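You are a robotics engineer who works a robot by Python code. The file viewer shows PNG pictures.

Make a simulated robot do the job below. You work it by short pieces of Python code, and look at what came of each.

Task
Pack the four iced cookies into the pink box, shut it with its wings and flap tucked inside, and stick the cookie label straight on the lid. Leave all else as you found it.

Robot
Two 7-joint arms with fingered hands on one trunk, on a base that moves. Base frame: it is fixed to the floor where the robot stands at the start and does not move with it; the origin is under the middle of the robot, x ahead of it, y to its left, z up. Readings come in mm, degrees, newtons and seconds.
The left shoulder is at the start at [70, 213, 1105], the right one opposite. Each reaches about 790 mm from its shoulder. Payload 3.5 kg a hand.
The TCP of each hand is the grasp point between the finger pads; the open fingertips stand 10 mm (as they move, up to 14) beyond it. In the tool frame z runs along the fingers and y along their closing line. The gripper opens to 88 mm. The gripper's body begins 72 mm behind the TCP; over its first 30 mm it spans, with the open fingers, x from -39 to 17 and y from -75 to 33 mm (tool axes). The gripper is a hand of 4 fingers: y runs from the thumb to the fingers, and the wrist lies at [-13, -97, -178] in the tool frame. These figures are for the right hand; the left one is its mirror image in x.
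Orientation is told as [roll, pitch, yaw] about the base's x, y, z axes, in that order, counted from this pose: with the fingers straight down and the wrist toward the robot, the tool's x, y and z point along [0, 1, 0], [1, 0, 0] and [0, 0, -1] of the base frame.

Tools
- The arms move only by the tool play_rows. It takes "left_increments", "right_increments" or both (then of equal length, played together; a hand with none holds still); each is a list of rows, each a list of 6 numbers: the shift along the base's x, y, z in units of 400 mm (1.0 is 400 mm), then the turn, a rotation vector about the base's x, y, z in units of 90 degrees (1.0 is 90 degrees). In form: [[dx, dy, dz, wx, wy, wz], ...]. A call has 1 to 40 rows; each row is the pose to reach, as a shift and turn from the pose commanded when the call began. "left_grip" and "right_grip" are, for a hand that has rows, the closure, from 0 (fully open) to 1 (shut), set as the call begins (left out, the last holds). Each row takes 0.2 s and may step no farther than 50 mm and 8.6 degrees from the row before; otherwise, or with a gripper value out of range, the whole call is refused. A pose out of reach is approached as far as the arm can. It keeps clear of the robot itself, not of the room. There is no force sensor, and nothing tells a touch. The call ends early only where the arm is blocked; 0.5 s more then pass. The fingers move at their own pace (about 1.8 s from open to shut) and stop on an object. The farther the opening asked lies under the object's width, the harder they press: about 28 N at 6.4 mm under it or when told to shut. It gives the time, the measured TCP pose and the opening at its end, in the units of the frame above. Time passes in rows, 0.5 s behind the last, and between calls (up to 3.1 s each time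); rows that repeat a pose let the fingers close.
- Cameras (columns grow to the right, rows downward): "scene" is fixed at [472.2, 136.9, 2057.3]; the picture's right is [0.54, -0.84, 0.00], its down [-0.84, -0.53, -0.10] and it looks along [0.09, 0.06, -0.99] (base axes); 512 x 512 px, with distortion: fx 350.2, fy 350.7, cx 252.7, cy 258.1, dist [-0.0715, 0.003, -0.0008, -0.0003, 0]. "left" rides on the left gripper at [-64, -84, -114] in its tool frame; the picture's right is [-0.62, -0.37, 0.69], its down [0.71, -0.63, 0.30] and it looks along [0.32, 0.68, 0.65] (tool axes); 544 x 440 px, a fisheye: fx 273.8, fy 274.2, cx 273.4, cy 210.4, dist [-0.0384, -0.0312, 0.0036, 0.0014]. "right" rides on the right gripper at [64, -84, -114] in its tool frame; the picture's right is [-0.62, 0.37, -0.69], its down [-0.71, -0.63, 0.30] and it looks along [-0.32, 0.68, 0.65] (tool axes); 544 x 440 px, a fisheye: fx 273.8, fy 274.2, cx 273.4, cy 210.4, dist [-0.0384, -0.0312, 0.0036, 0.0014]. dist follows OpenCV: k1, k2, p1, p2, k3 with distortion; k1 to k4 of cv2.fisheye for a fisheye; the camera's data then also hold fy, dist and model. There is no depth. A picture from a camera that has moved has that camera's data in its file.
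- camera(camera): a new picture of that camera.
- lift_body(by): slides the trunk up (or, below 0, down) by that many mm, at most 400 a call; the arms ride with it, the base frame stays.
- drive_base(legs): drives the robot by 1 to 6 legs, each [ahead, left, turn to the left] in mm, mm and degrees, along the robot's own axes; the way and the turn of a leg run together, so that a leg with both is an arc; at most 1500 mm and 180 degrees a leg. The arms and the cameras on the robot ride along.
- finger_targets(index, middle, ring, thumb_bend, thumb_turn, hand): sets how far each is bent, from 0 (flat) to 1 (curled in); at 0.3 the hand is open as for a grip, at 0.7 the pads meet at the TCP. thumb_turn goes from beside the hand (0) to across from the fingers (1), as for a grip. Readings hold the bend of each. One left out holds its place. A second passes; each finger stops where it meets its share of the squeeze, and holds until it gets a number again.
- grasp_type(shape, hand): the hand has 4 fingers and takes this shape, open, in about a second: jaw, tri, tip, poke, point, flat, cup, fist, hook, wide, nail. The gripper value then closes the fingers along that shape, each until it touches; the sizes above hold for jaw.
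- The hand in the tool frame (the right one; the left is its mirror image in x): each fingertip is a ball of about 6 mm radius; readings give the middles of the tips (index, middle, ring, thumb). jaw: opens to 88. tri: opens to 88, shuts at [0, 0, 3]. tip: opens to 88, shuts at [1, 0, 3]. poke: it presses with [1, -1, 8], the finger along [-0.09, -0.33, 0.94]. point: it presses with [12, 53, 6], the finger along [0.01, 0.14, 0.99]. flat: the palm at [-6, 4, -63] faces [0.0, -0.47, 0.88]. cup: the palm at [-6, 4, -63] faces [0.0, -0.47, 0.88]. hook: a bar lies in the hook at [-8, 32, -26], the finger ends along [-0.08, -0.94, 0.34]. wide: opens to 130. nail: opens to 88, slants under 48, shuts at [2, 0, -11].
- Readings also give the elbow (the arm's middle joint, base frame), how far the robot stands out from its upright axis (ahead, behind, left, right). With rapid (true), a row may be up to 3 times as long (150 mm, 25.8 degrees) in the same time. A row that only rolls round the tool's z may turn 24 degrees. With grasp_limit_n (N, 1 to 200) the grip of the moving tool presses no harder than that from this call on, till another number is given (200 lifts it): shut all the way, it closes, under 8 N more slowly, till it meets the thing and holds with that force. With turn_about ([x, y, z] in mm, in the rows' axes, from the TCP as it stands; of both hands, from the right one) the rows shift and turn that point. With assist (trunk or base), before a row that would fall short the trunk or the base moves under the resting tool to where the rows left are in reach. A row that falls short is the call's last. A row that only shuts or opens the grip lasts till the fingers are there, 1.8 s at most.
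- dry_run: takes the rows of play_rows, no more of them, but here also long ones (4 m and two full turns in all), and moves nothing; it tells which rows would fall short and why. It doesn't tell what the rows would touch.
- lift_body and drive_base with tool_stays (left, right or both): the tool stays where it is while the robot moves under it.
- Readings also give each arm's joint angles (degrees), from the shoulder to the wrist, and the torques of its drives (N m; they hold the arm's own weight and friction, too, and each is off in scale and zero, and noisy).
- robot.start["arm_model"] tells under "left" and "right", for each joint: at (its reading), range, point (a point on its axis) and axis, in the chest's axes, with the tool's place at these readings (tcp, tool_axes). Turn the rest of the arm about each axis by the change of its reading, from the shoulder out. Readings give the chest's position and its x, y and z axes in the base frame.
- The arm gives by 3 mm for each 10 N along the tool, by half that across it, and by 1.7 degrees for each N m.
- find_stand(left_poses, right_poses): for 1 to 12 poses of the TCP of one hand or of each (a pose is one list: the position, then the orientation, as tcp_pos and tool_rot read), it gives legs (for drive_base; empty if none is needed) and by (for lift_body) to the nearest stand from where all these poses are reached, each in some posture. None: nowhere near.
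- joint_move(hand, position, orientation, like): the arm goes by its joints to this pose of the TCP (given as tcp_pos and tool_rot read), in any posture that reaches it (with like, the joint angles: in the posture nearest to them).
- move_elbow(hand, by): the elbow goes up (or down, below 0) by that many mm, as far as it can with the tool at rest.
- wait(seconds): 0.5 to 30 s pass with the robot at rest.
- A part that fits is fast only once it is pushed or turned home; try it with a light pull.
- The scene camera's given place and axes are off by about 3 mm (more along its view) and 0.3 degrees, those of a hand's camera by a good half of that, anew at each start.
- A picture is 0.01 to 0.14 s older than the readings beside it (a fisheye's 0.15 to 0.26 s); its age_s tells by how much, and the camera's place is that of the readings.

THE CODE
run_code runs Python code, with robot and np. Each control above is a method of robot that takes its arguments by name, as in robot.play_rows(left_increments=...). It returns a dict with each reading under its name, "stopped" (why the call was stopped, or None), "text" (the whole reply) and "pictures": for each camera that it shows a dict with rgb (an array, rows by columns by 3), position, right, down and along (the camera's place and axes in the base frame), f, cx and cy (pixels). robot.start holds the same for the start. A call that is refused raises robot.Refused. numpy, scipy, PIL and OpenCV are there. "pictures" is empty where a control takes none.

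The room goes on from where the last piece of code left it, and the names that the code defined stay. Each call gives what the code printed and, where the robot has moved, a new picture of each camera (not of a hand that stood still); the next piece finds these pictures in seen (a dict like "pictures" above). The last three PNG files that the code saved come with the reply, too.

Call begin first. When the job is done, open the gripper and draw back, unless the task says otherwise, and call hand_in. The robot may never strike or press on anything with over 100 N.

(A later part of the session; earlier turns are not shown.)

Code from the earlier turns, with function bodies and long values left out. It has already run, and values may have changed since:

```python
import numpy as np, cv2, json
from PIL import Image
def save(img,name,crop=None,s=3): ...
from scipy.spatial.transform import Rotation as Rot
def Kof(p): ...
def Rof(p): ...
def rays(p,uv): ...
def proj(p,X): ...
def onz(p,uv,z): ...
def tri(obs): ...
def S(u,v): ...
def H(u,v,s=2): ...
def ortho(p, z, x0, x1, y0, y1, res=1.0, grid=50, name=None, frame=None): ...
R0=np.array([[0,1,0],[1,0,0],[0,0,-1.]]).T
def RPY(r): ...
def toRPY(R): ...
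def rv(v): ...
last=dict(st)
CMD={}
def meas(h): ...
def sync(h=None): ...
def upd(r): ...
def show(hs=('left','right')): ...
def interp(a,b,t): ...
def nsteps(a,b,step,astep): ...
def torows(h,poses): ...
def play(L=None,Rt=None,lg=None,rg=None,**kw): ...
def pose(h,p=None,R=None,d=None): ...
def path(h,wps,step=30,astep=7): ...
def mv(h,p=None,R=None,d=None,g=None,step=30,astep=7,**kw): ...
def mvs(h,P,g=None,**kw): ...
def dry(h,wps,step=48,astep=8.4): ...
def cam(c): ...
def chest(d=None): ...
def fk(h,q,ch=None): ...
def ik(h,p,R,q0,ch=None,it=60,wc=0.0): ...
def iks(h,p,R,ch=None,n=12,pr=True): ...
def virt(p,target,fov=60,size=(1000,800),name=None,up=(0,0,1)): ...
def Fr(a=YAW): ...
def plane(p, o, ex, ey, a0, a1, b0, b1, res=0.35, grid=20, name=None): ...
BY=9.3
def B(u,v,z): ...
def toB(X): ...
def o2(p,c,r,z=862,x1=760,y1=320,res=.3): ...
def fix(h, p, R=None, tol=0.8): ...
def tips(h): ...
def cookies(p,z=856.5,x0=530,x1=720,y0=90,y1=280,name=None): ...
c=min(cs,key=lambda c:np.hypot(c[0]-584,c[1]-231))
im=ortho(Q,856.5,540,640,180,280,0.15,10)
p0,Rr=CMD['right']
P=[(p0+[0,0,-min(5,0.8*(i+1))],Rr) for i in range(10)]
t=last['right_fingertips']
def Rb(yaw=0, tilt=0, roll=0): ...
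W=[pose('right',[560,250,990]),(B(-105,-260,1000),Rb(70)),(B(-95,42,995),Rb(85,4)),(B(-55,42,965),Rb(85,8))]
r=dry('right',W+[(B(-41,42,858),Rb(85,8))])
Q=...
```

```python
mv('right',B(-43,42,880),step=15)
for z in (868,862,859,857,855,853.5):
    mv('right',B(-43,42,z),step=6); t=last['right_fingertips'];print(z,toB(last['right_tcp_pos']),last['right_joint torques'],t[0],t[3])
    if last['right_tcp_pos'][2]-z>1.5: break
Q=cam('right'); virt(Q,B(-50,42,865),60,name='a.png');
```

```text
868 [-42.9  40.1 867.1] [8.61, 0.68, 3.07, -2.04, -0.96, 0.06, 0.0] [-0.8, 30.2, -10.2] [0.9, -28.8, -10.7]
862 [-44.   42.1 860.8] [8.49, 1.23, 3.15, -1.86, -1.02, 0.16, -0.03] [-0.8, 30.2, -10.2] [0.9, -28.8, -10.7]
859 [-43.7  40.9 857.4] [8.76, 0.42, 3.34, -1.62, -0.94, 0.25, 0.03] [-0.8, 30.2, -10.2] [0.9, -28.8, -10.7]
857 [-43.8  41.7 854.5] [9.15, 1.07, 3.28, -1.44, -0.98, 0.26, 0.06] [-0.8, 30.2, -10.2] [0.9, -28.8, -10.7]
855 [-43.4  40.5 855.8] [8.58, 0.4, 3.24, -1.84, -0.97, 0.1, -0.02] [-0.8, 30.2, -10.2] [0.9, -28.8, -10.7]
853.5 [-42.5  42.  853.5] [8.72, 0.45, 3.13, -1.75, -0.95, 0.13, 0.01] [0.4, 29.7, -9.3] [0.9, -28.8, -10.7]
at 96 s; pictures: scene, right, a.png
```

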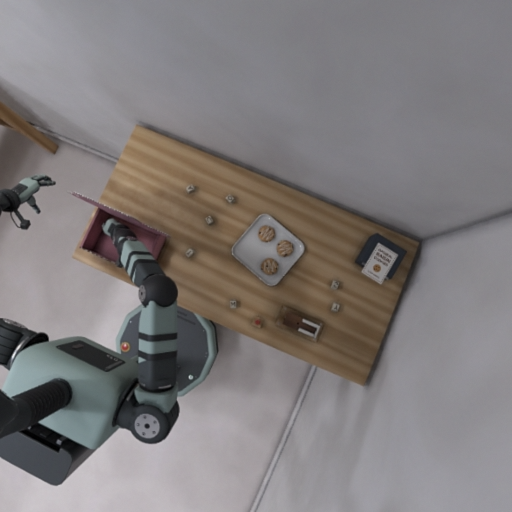

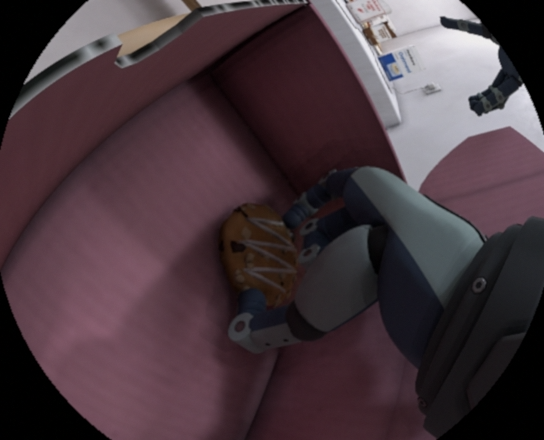

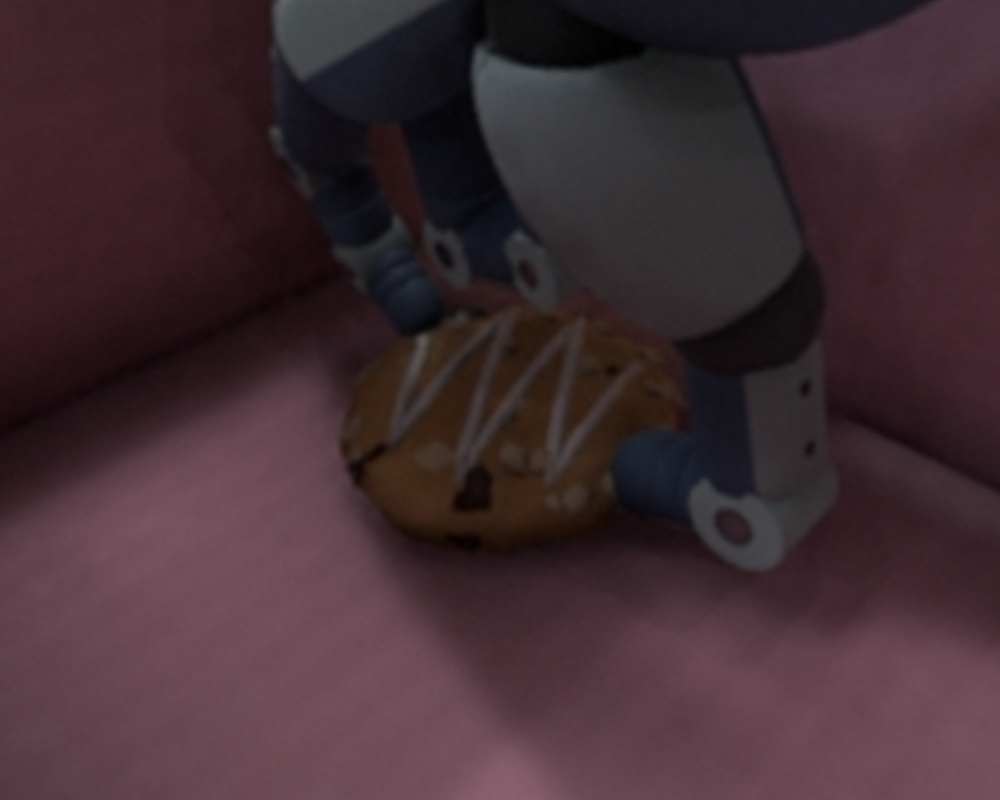

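```python
def release(h='right'):
    p0,Rr=CMD[h]
    mvs(h,[(p0+[0,0,dz],Rr) for dz in (2,4,5.5,6,6,6)],g=0.32)
release()
mv('right',d=[0,0,20],step=6)
mv('right',B(-65,42,975),step=20)
Q=cam('right'); plane(Q,B(0,0,857),-Fr(BY)[:,1],Fr(BY)[:,0],-150,150,-180,30,res=.3,name='a.png');
```

```text
at 100 s; pictures: scene, right, a.png
```

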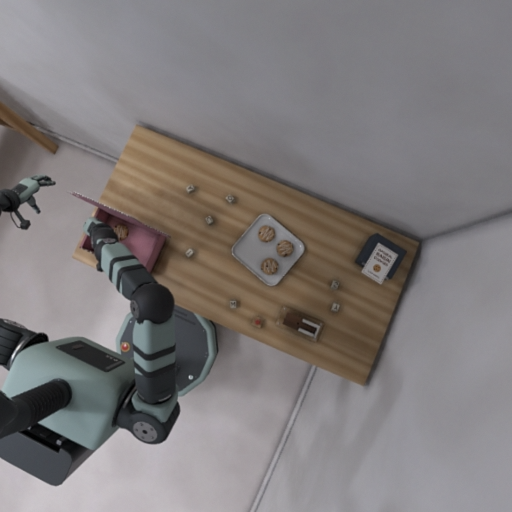

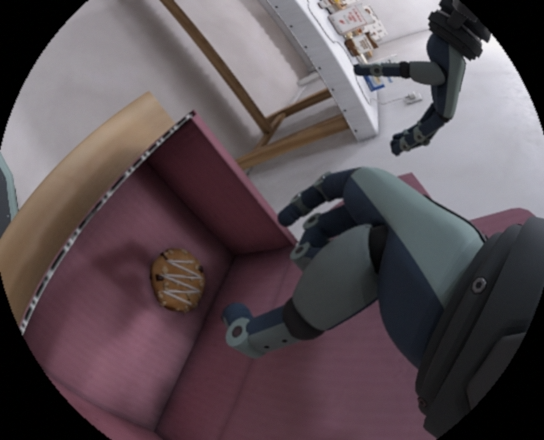

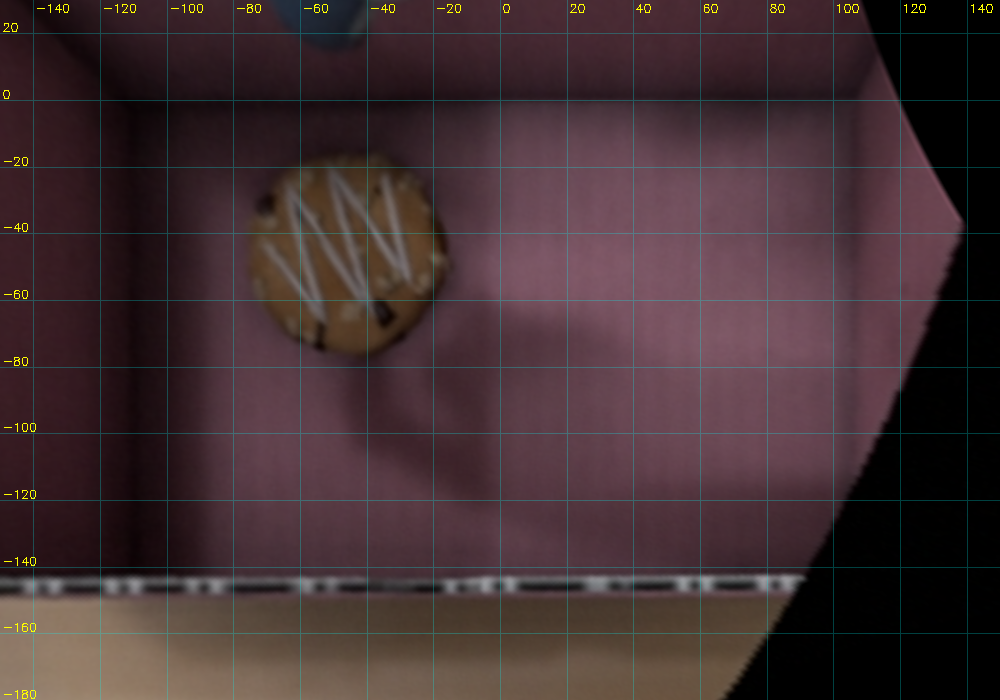

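```python
def hover(c,yaw):
    W=[(B(-105,0,1000),Rb(80)),(B(-105,-260,1000),Rb(50)),(np.array([c[0],c[1],940.]),RPY([0,0,yaw])),(np.array([c[0],c[1],885.]),RPY([0,0,yaw]))]
    r=dry('right',W+[(np.array([c[0],c[1],850.]),RPY([0,0,yaw]))])
    if 'every row' not in r['text']: return None
    mvs('right',path('right',W,30,7),g=0.33); fix('right',W[-1][0],[0,0,yaw]); show(['right'])
    Q=cam('right')
    im=ortho(Q,856.5,c[0]-60,c[0]+60,c[1]-60,c[1]+60,0.15,10)
    cv2.circle(im,(400,400),int(29/.15),(0,255,0),1); Image.fromarray(im).save('a.png')
    return Q
Q=hover([584,144.5],-50)
```

```text
every row is in reach
right fingertips at the last pose, as now bent (base frame): [[607.0, 115.0, 854.0], [576.0, 140.0, 890.0], [564.0, 134.0, 897.0], [560.0, 171.0, 854.0]]
right [583.8 145.1 886.1] [  0.1   0.  -49.9] w 58.7 err [0.  0.4 0.4] elbow [375.4, 128.4, 1278.9] q [111.9, 21.8, 29.8, 89.9, 59.0, 10.5, 34.1]
at 107 s; pictures: scene, right, a.png
```

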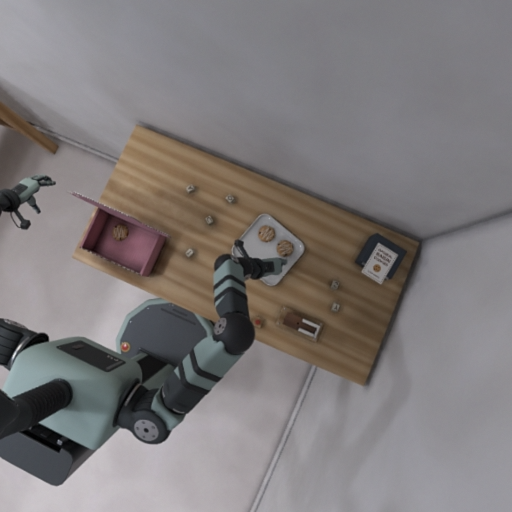

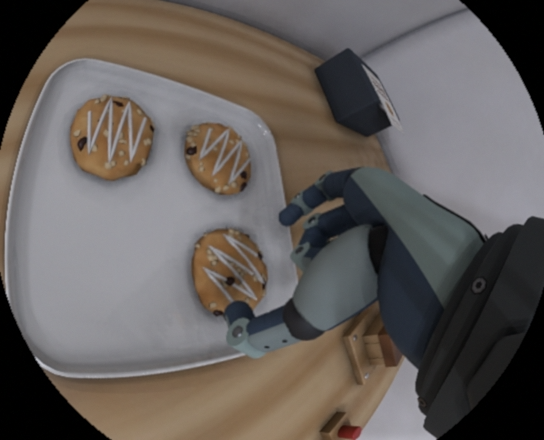

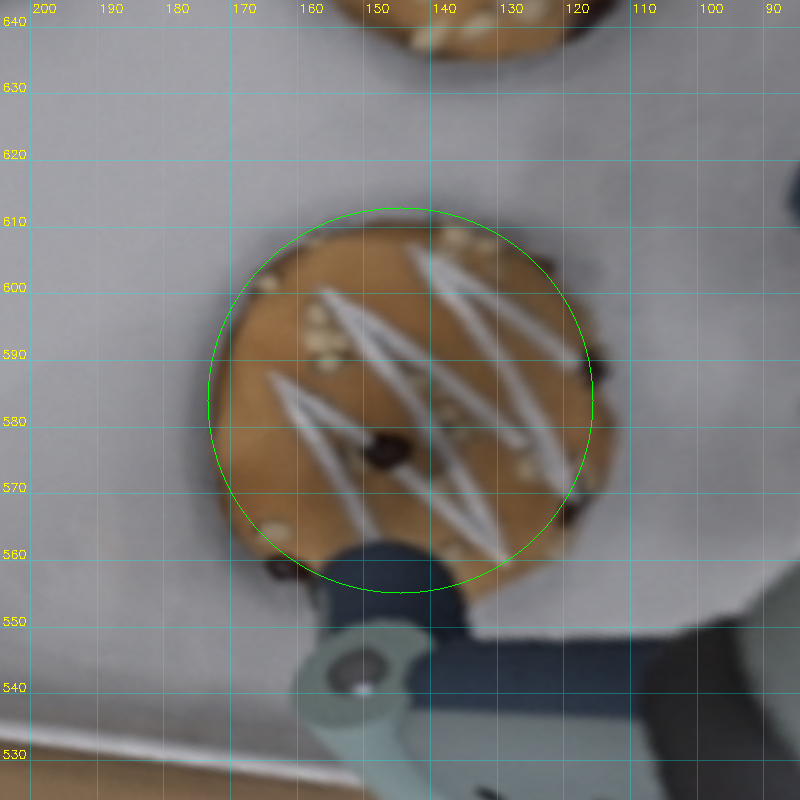

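```python
def pick(c):
    o=CMD['right'][0]-meas('right')[0]
    mv('right',np.array([c[0],c[1],866])+o,step=10)
    fix('right',[c[0],c[1],866],tol=1.5)
    b=CMD['right'][0].copy()
    for z in (858,856,854.5,853):
        mv('right',[b[0],b[1],z],step=5); t=last['right_fingertips'];print(z,last['right_tcp_pos'],last['right_joint torques'],t[0],t[3])
        if last['right_tcp_pos'][2]-z>1.2: break
    p0,Rr=CMD['right']
    P=[(p0+[0,0,-min(5,0.8*(i+1))],Rr) for i in range(10)]
    mvs('right',P,g=1.0,grasp_limit_n=5)
    t=last['right_fingertips'];print('shut',last['right_gripper_width'],last['right_tcp_pos'],last['right_joint torques'],t[0],t[3])
    mv('right',d=[0,0,22],step=4)
    t=last['right_fingertips'];print('up',last['right_gripper_width'],last['right_tcp_pos'],t[0],t[3])
    Q=cam('right'); virt(Q,meas('right')[0],50,name='a.png')
pick([582,143.5])
```

```text
858 [581.7, 142.1, 857.1] [9.39, -1.38, 2.08, -1.79, 0.37, 0.3, 0.04] [-0.3, 36.3, -4.2] [-0.2, -35.9, -4.1]
856 [581.2, 141.7, 856.1] [8.51, -1.2, 2.02, -1.3, 0.14, 0.24, 0.07] [-0.4, 35.4, -5.3] [-0.2, -35.9, -4.1]
854.5 [581.2, 141.9, 856.3] [8.73, -0.67, 2.17, -1.01, -0.11, -0.15, -0.02] [0.2, 36.1, -4.4] [-1.1, -36.0, -4.4]
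shut 48.4 [580.9, 143.0, 851.9] [7.8, -1.12, 2.02, -0.83, -0.24, -0.1, 0.0] [0.7, 29.8, -10.6] [-0.7, -30.3, -11.5]
up 45.7 [581.7, 143.8, 871.5] [0.8, 30.2, -9.6] [0.2, -30.2, -9.9]
at 114 s; pictures: scene, right, a.png
```

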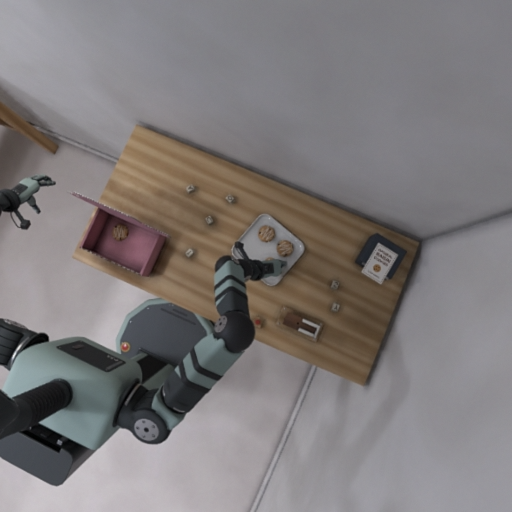

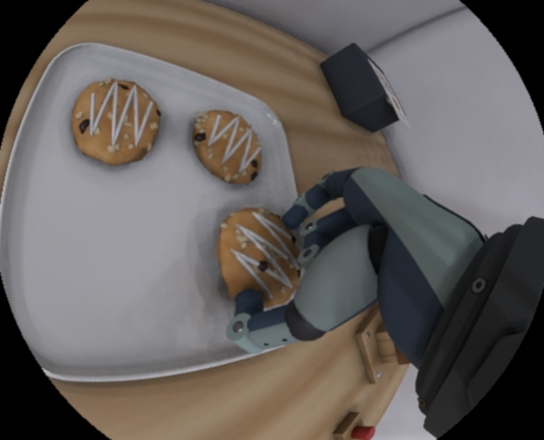

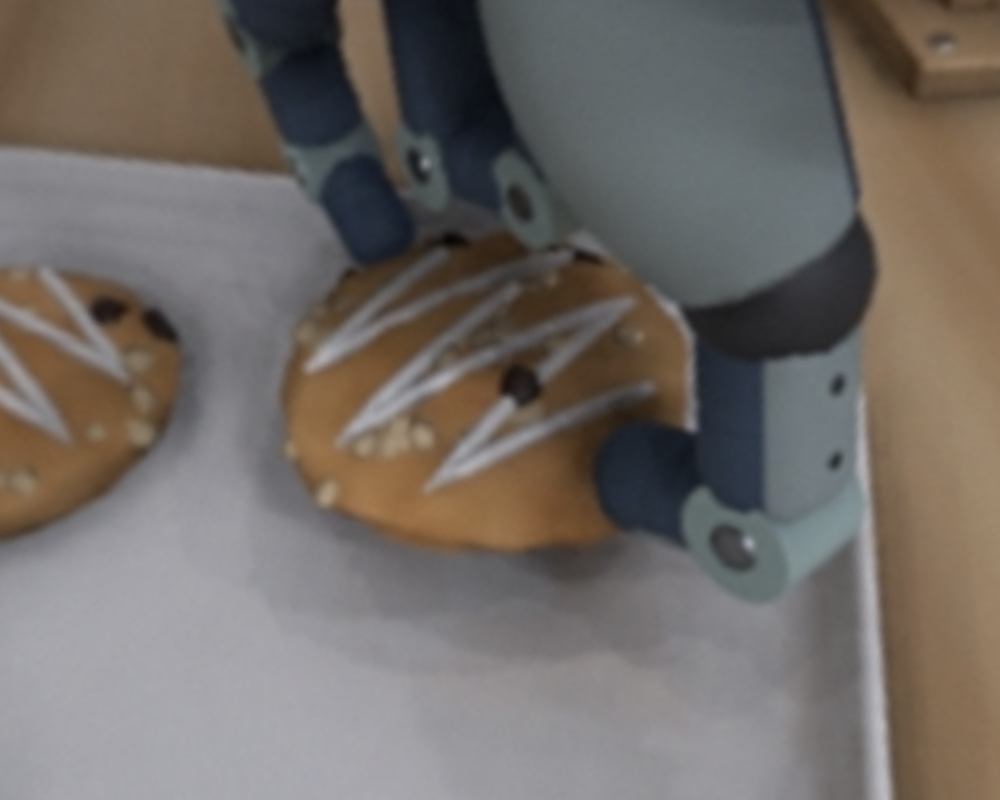

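```python
def carry(u,v,yaw,tilt):
    mv('right',d=[0,0,40],step=8)
    W=[pose('right',[560,250,990],[0,0,20]),(B(-105,-260,1000),Rb(65)),(B(-95,v,995),Rb(yaw,tilt/2)),(B(min(u,-55),v,965),Rb(yaw,tilt))]
    r=dry('right',W+[(B(u,v,856),Rb(yaw,tilt))])
    if 'every row' in r['text']:
        mvs('right',path('right',W,22,5)); mv('right',B(u,v,885),step=15); show(['right']); return True
def lower(u,v):
    for z in (868,860,856,853.5):
        mv('right',B(u,v,z),step=6); t=last['right_fingertips'];print(z,toB(last['right_tcp_pos']),last['right_joint torques'],last['right_gripper_width'])
        if last['right_tcp_pos'][2]-z>2.2: print('early touch');break
    Q=cam('right'); virt(Q,B(u,v,865),60,name='a.png')
if carry(-40,-30,85,8) and last['right_gripper_width']>40: lower(-40,-30)
```

```text
every row is in reach
right fingertips at the last pose, as now bent (base frame): [[411.0, 610.0, 866.0], [417.0, 578.0, 904.0], [429.0, 577.0, 912.0], [416.0, 550.0, 865.0]]
right [413.8 581.  884.6] [-8.  -0.9 94.5] w 45.6 err [-1.7 -0.7 -0.4] elbow [365.6, 276.8, 1272.4] q [108.6, -6.2, 41.6, 90.7, 4.0, -0.9, -74.9]
868 [-39.8 -31.1 870.2] [9.48, 0.7, 3.27, -1.3, -0.94, 0.27, 0.07] 45.6
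early touch
at 127 s; pictures: scene, right, a.png
```

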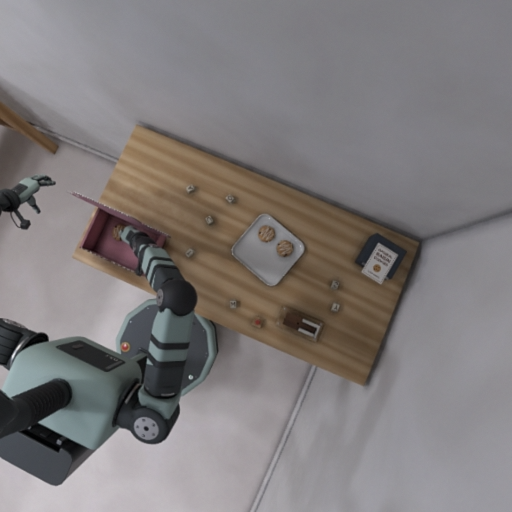

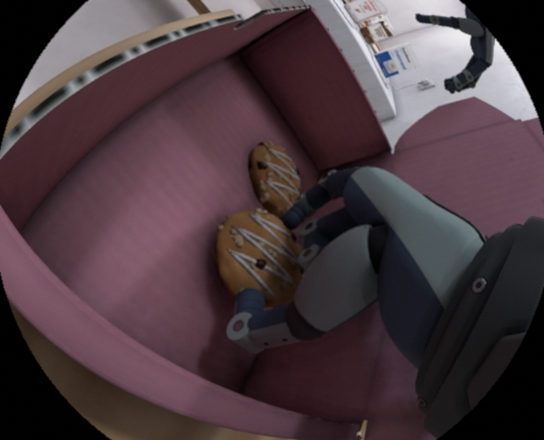

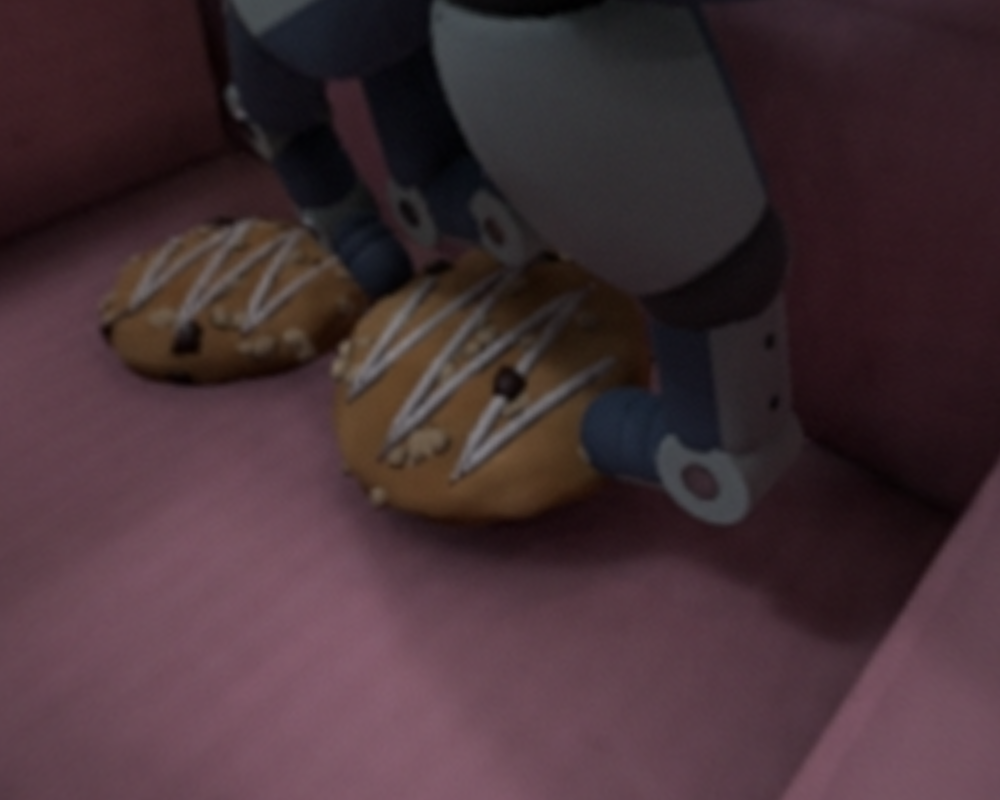

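```python
def lower(u,v):
    t0=np.array(last['right_joint torques']); ok=True
    for z in (868,860,856,853):
        mv('right',B(u,v,z),step=6); t=np.array(last['right_joint torques']);print(z,toB(last['right_tcp_pos']),t,last['right_gripper_width'])
        if abs(t[4]-t0[4])>0.4 or abs(t[5]-t0[5])>0.4: print('touch'); ok=z<857; break
    Q=cam('right'); virt(Q,B(u,v,865),60,name='a.png'); return ok
def out(v):
    release(); mv('right',d=[0,0,20],step=6); mv('right',B(-70,v,975),step=20)
    Q=cam('right'); plane(Q,B(0,0,857),-Fr(BY)[:,1],Fr(BY)[:,0],-150,150,-180,30,res=.3,name='b.png')
if lower(-40,-30): out(0)
```

```text
868 [-40.  -30.9 870.4] [ 9.5  0.8  3.3 -1.4 -0.9  0.1  0.1] 45.6
860 [-40.2 -31.7 859.3] [ 9.3  0.4  3.4 -1.1 -0.9  0.2  0. ] 41.0
856 [-39.4 -29.8 857.1] [ 7.8  1.2  1.9 -0.5 -0.  -0.3 -0. ] 26.6
touch
at 133 s; pictures: scene, right, a.png, b.png
```

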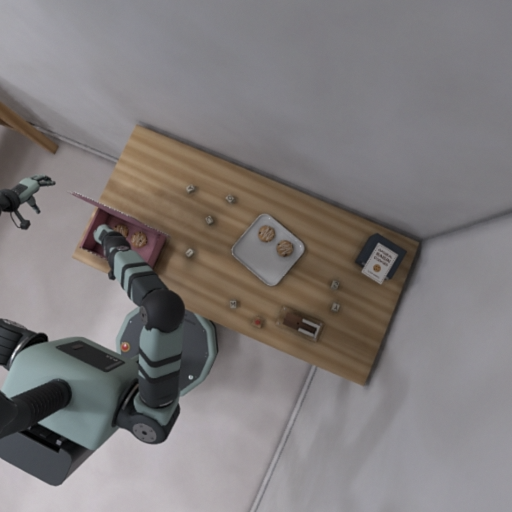

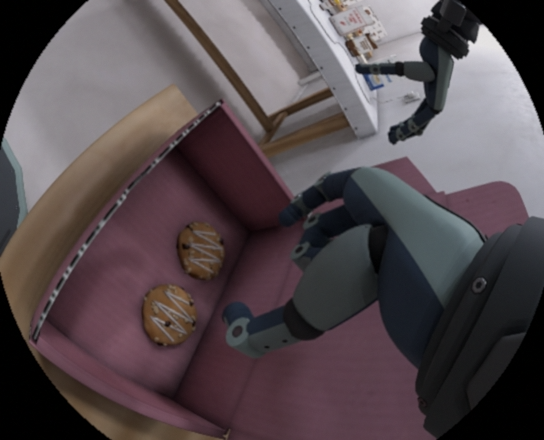

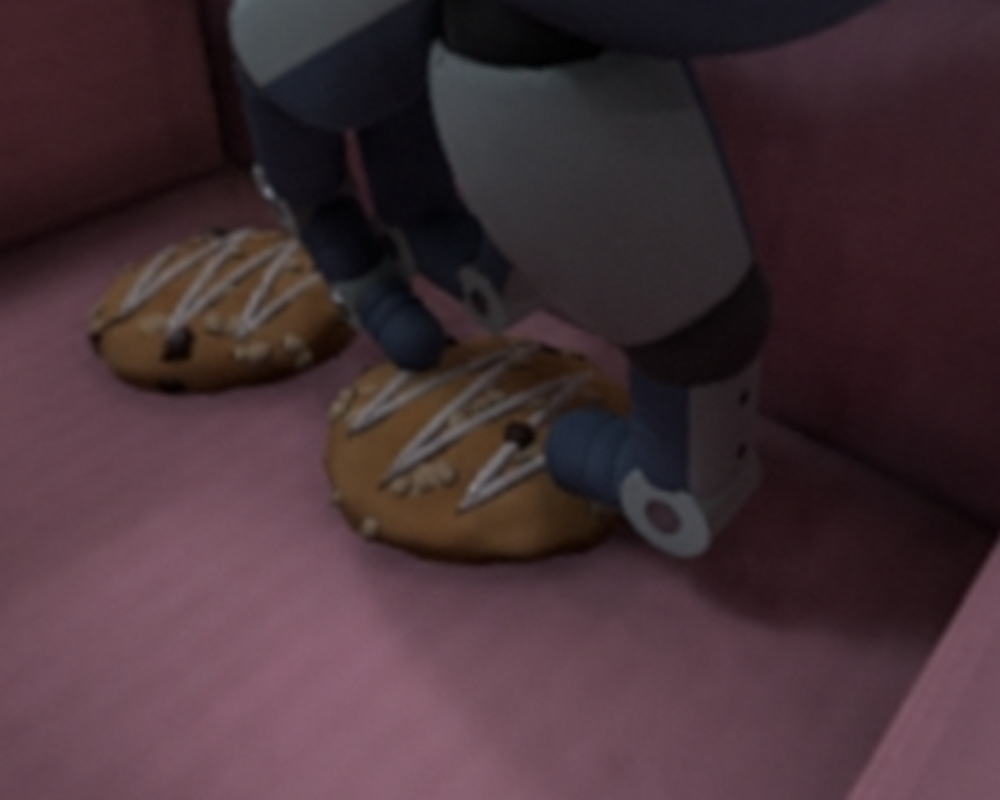

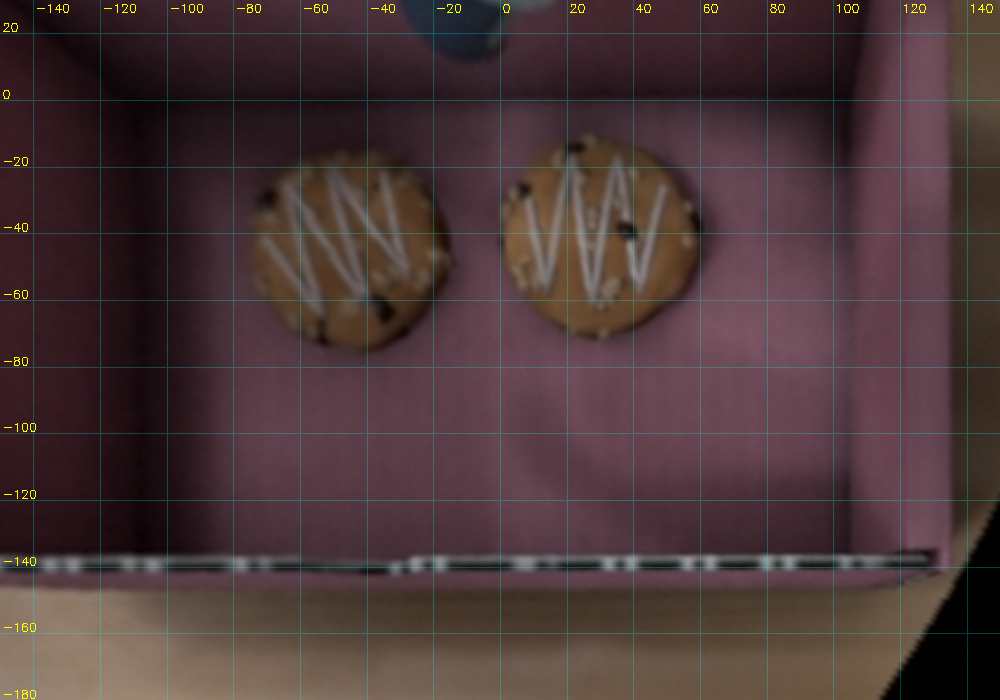

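```python
Q=hover([674.5,216],40)
```

```text
every row is in reach
right fingertips at the last pose, as now bent (base frame): [[702.0, 238.0, 854.0], [677.0, 206.0, 889.0], [683.0, 195.0, 896.0], [646.0, 191.0, 855.0]]
right [672.1 216.3 886.4] [-0.3 -0.1 39.7] w 59.6 err [-0.1 -1.8  1.2] elbow [371.0, 81.5, 1236.2] q [103.0, 32.0, 31.7, 64.8, 6.1, -18.1, -64.6]
at 139 s; pictures: scene, right, a.png
```

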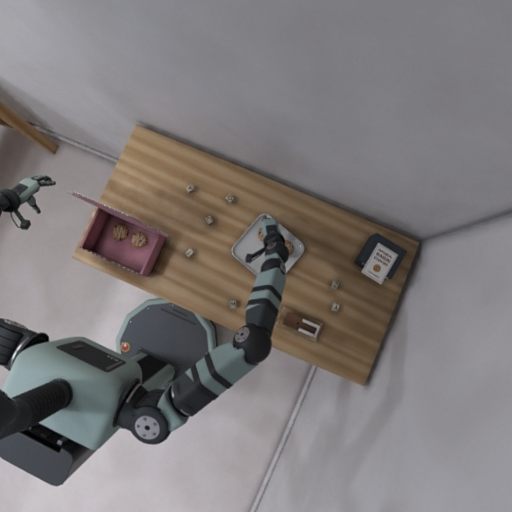

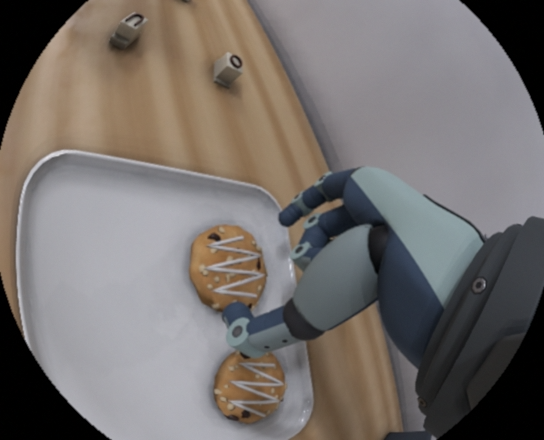

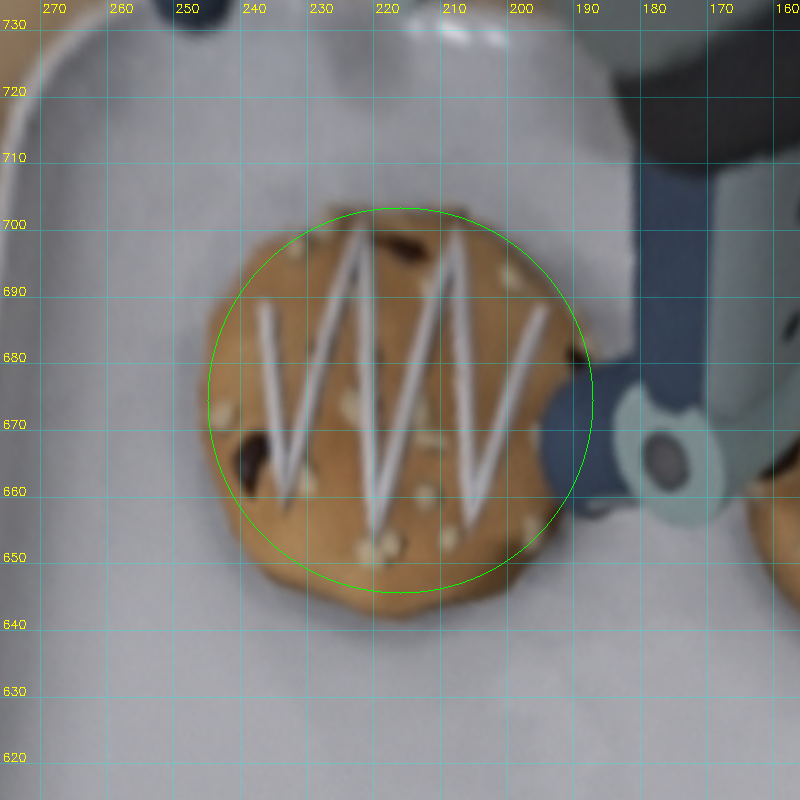

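```python
pick([672.5,217])
```

```text
858 [672.8, 217.4, 857.1] [10.99, -0.59, 2.71, -2.16, -0.83, 0.22, 0.03] [-0.3, 36.0, -3.9] [0.0, -36.8, -4.3]
856 [673.2, 217.3, 856.8] [10.24, -1.16, 2.77, -2.25, -0.76, 0.01, 0.08] [-0.3, 36.0, -3.9] [0.0, -36.8, -4.3]
854.5 [672.2, 215.9, 855.7] [9.32, -1.34, 2.18, -2.19, -0.44, 0.06, 0.04] [-0.1, 35.1, -4.8] [0.0, -36.0, -6.2]
shut 47.8 [674.8, 218.8, 852.5] [8.96, -0.84, 1.85, -1.79, -0.23, 0.12, 0.0] [0.5, 29.4, -11.1] [0.0, -31.2, -9.9]
up 47.6 [672.5, 217.1, 872.4] [0.2, 29.1, -10.1] [0.1, -31.3, -9.9]
at 146 s; pictures: scene, right, a.png
```

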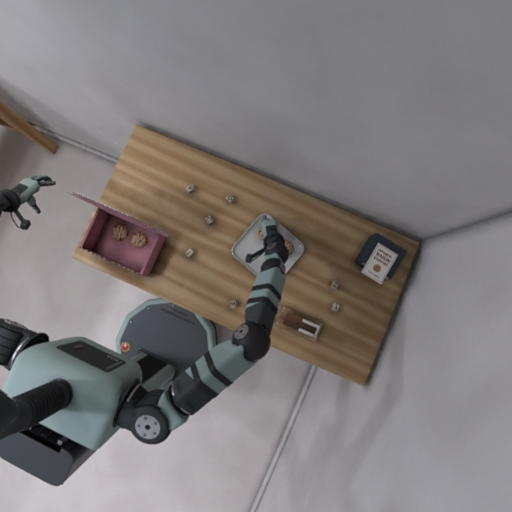

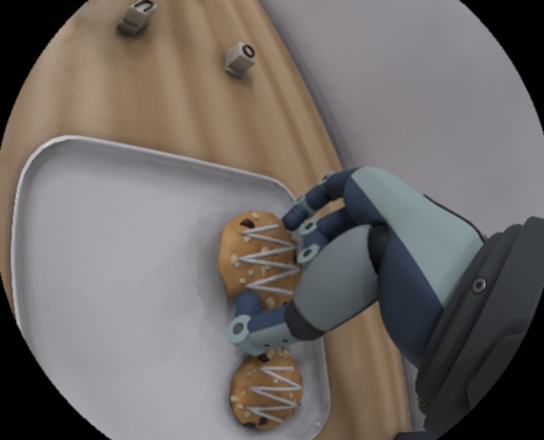

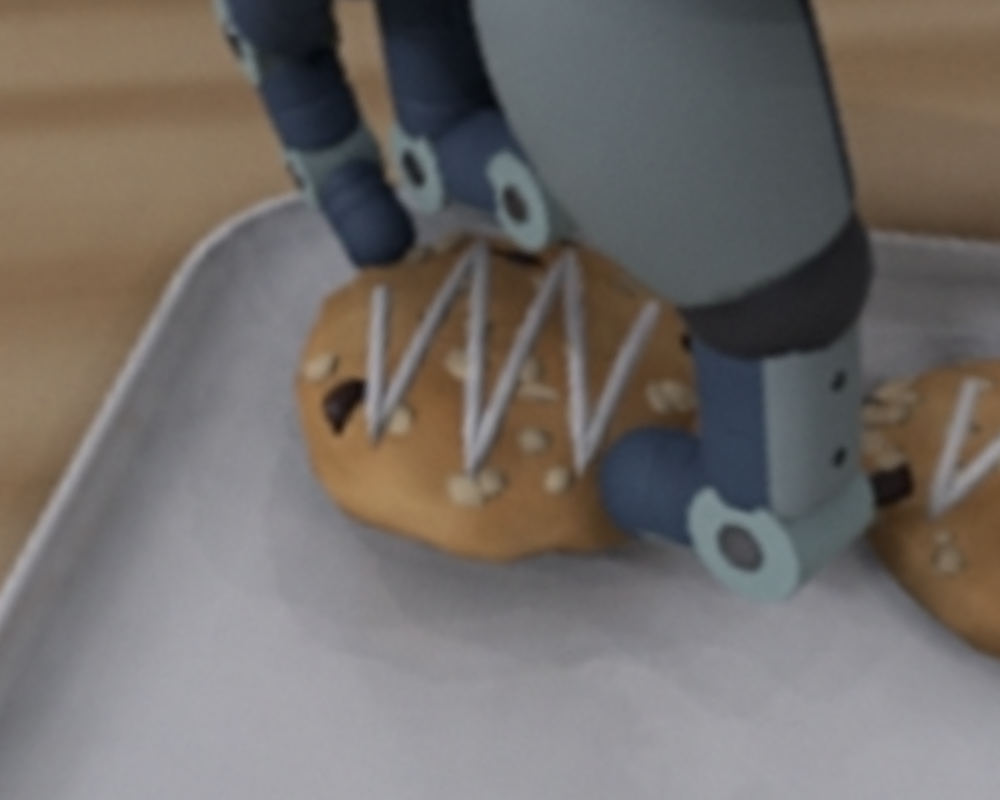

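```python
def smooth(h,wps,step=25,astep=6,k=3):
    P=path(h,wps,step,astep); P=[CMD[h]]*k+P+[P[-1]]*k
    out=[]
    for i in range(1,len(P)-k+1):
        w=P[i:i+k]; out.append((np.mean([a[0] for a in w],0),Rot.from_matrix([a[1] for a in w]).mean().as_matrix()))
    return out
def carry(u,v,yaw,tilt):
    p,_=CMD['right']
    W=[pose('right',[p[0],p[1],905]),(B(-90,-230,965),Rb(65)),(B(u,v,965),Rb(yaw,tilt)),(B(u,v,880),Rb(yaw,tilt))]
    r=dry('right',W+[(B(u,v,856),Rb(yaw,tilt))])
    if 'every row' in r['text']:
        mvs('right',smooth('right',W,28,6)); show(['right']); return True
def lower(u,v):
    t0=np.array(last['right_joint torques']); ok=True
    for z in (859,855,852.5):
        mv('right',B(u,v,z),step=6); t=np.array(last['right_joint torques']);print(z,toB(last['right_tcp_pos']),t,last['right_gripper_width'])
        if last['right_gripper_width']<43: print('let go'); break
        if abs(t[4]-t0[4])>0.4 or abs(t[5]-t0[5])>0.4: print('touch'); ok=z<857; break
    Q=cam('right'); virt(Q,B(u,v,865),60,name='a.png'); return ok
if carry(-104,25,85,0) and last['right_gripper_width']>40:
    if lower(-104,25): out(0)
```

```text
every row is in reach
right fingertips at the last pose, as now bent (base frame): [[341.0, 653.0, 866.0], [350.0, 623.0, 904.0], [365.0, 621.0, 909.0], [346.0, 593.0, 866.0]]
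right [343.9 624.9 878.6] [ 0.2  0.  94.3] w 0.0 err [ 0.5 -0.8 -1.4] elbow [351.8, 312.2, 1257.4] q [106.0, -13.3, 47.8, 88.6, 9.2, -2.8, -66.1]
at 152 s; pictures: scene, right
```

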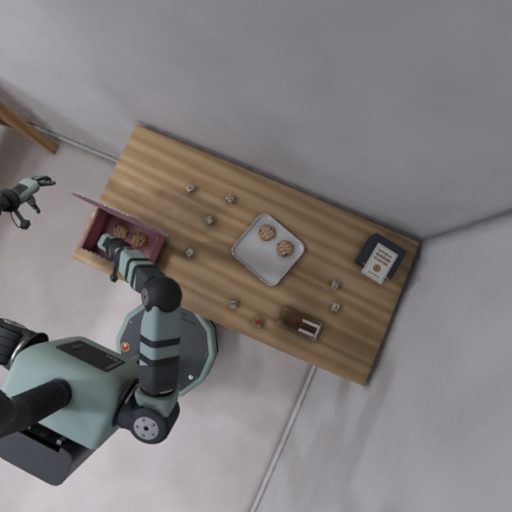

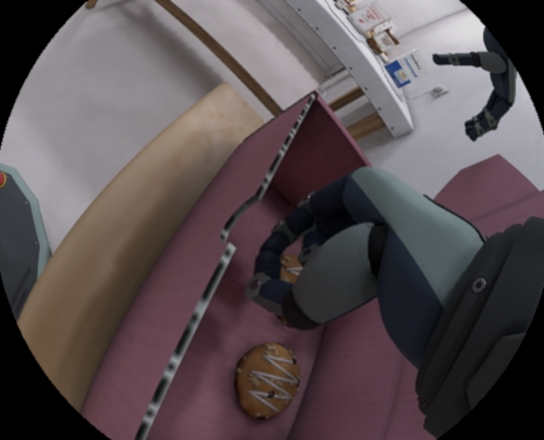

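```python
mv('right',B(-104,25,975),step=25)
Q=hover([672.5,217],40)
```

```text
every row is in reach
right fingertips at the last pose, as now bent (base frame): [[673.0, 220.0, 861.0], [675.0, 209.0, 898.0], [682.0, 196.0, 904.0], [667.0, 213.0, 861.0]]
right [671.6 216.2 886.5] [ 0.1 -0.1 39.9] w 59.1 err [ 1.5 -2.5 -0.5] elbow [369.9, 76.8, 1233.3] q [103.2, 32.6, 33.0, 65.0, 7.4, -18.6, -65.7]
at 159 s; pictures: scene, right, a.png
```

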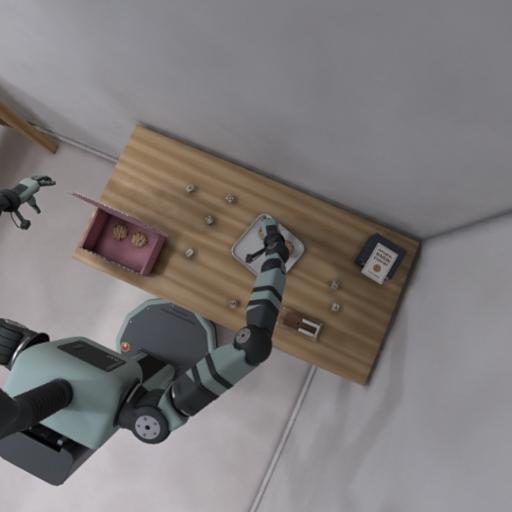

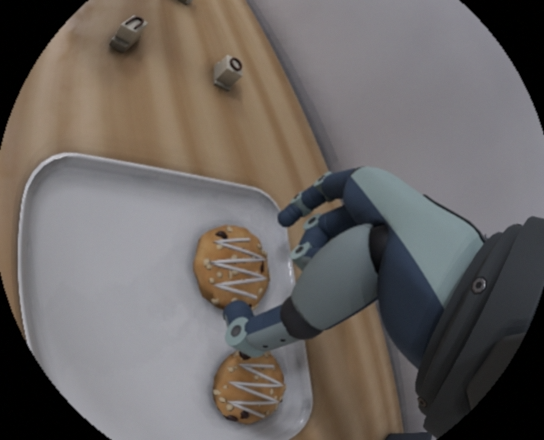

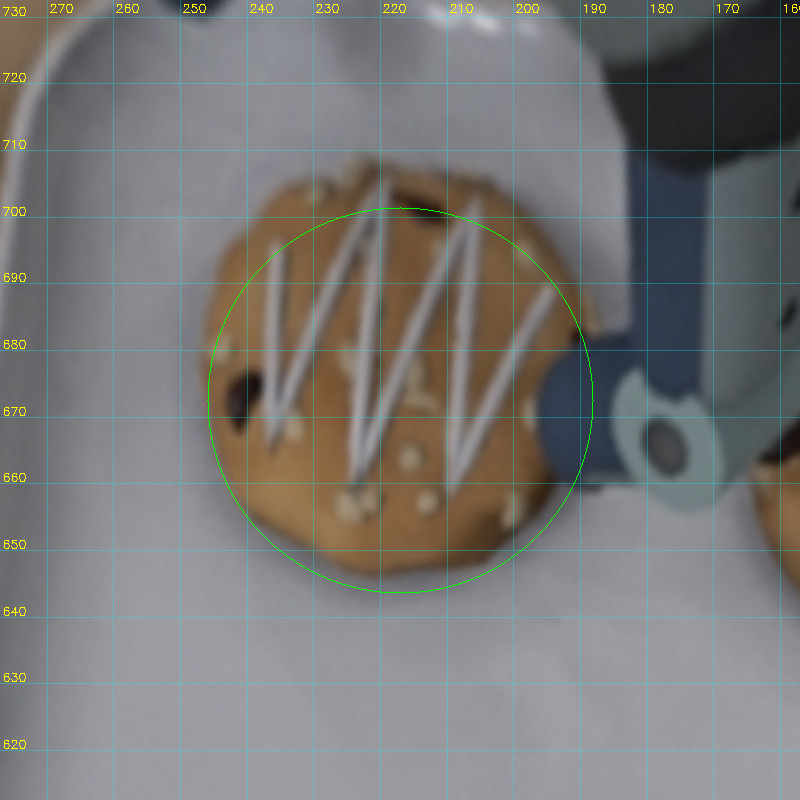

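```python
def rep(tag):
    t=last['right_fingertips']; T=tips('right'); print(tag,last['right_gripper_width'],last['right_tcp_pos'],last['right_joint torques'][3:6],t[0],t[3],'ball z',T[[0,3],2])
def pick2(c):
    o=CMD['right'][0]-meas('right')[0]
    mv('right',np.array([c[0],c[1],866])+o*[.5,.5,0],step=10)
    b=CMD['right'][0].copy()
    def z_(z): mv('right',[b[0],b[1],z],step=5)
    z_(857);rep('857'); z_(853.3);rep('853.3')
    mvs('right',[pose('right',[b[0],b[1],851.5])]*4,g=0.385,grasp_limit_n=8);rep('g.385')
    z_(850.3)
    mvs('right',[pose('right',[b[0],b[1],849.3])]*4,g=0.425,grasp_limit_n=8);rep('g.425')
    mvs('right',[pose('right',[b[0],b[1],848.8])]*8,g=1.0,grasp_limit_n=6);rep('shut')
    mv('right',d=[0,0,14],step=3);rep('up')
    Q=cam('right'); virt(Q,meas('right')[0],50,name='a.png')
pick2([676.5,217.5])
```

```text
857 59.1 [676.9, 216.7, 857.3] [-2.17, -0.81, 0.01] [-0.4, 35.2, -3.5] [-0.4, -35.8, -4.7] ball z [860.9 861.9]
853.3 58.4 [676.1, 216.9, 857.4] [-1.66, -0.46, -0.11] [0.2, 35.0, -4.7] [-1.5, -36.2, -4.8] ball z [862.2 862.1]
g.385 55.0 [675.6, 217.4, 854.7] [-1.44, -0.6, 0.02] [1.0, 28.2, -7.1] [0.0, -31.1, -6.9] ball z [861.8 861.6]
g.425 49.9 [676.4, 217.5, 851.7] [-1.53, -0.74, 0.01] [-0.6, 30.4, -9.3] [-0.2, -32.2, -10.0] ball z [861.1 861.6]
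shut 47.7 [676.4, 216.6, 850.9] [-1.54, -0.52, -0.02] [0.9, 28.4, -10.9] [0.5, -29.7, -10.7] ball z [861.9 861.5]
up 47.7 [675.6, 215.7, 862.3] [-2.22, -0.79, 0.2] [0.9, 28.4, -10.9] [0.0, -29.8, -9.9] ball z [873.3 872.1]
at 168 s; pictures: scene, right, a.png
```

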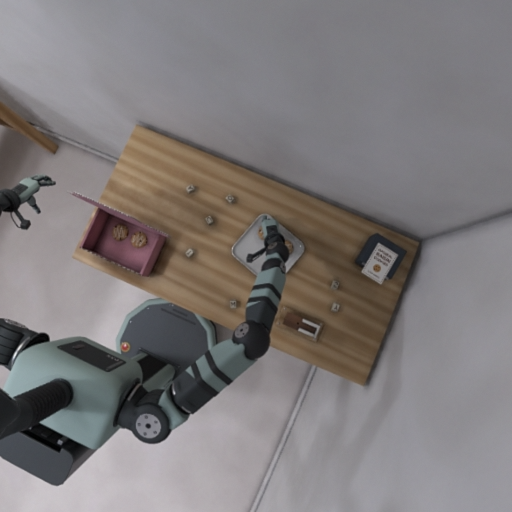

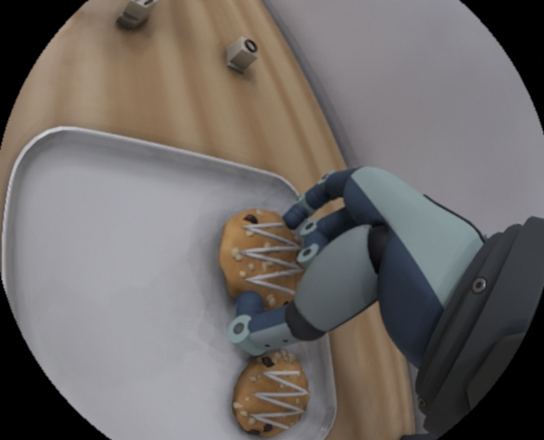

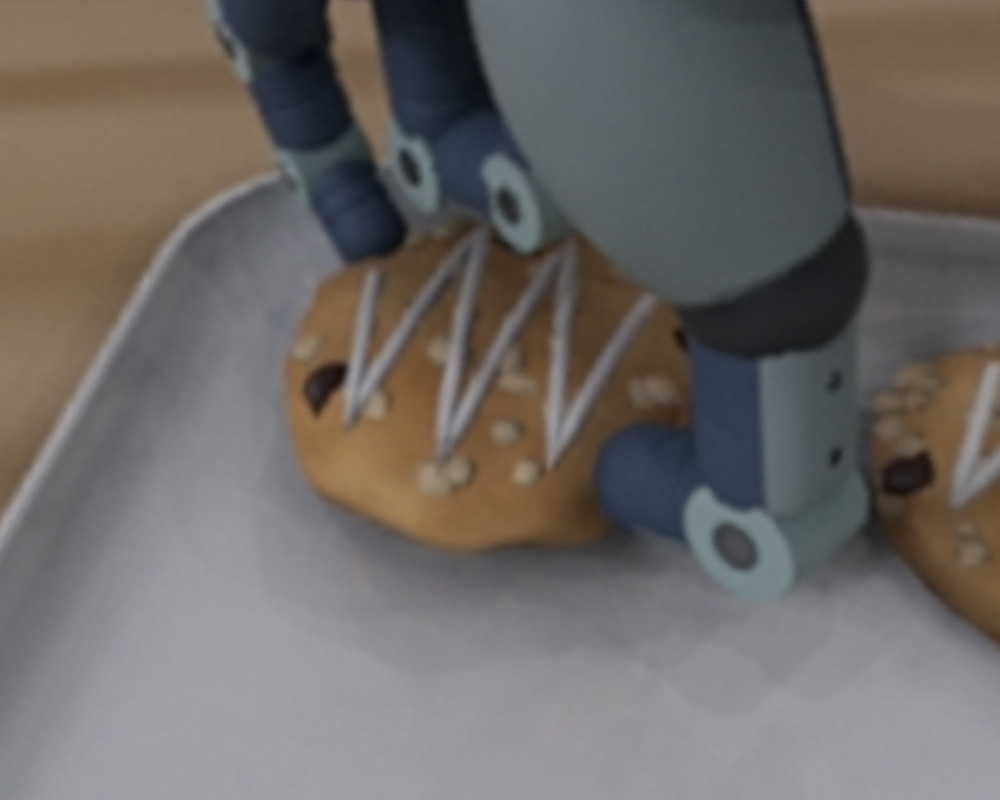

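```python
def holdtest():
    Qa=cam('right'); p0,Rr=CMD['right']
    P=[(p0+np.array([-8*(1-np.cos(i*np.pi/4)),0,2*(1-np.cos(i*np.pi/2))]),Rr) for i in range(1,25)]
    mvs('right',P); rep('test')
    Qb=cam('right')
    save(np.hstack([Qa['rgb'][180:360,190:330],Qb['rgb'][180:360,190:330]]),'a.png',None,5)
holdtest()
```

```text
test 45.9 [676.1, 216.1, 862.4] [-2.31, -0.9, 0.18] [0.8, 29.9, -10.3] [-0.4, -29.7, -10.7] ball z [872.8 873. ]
at 173 s; pictures: scene, a.png
```

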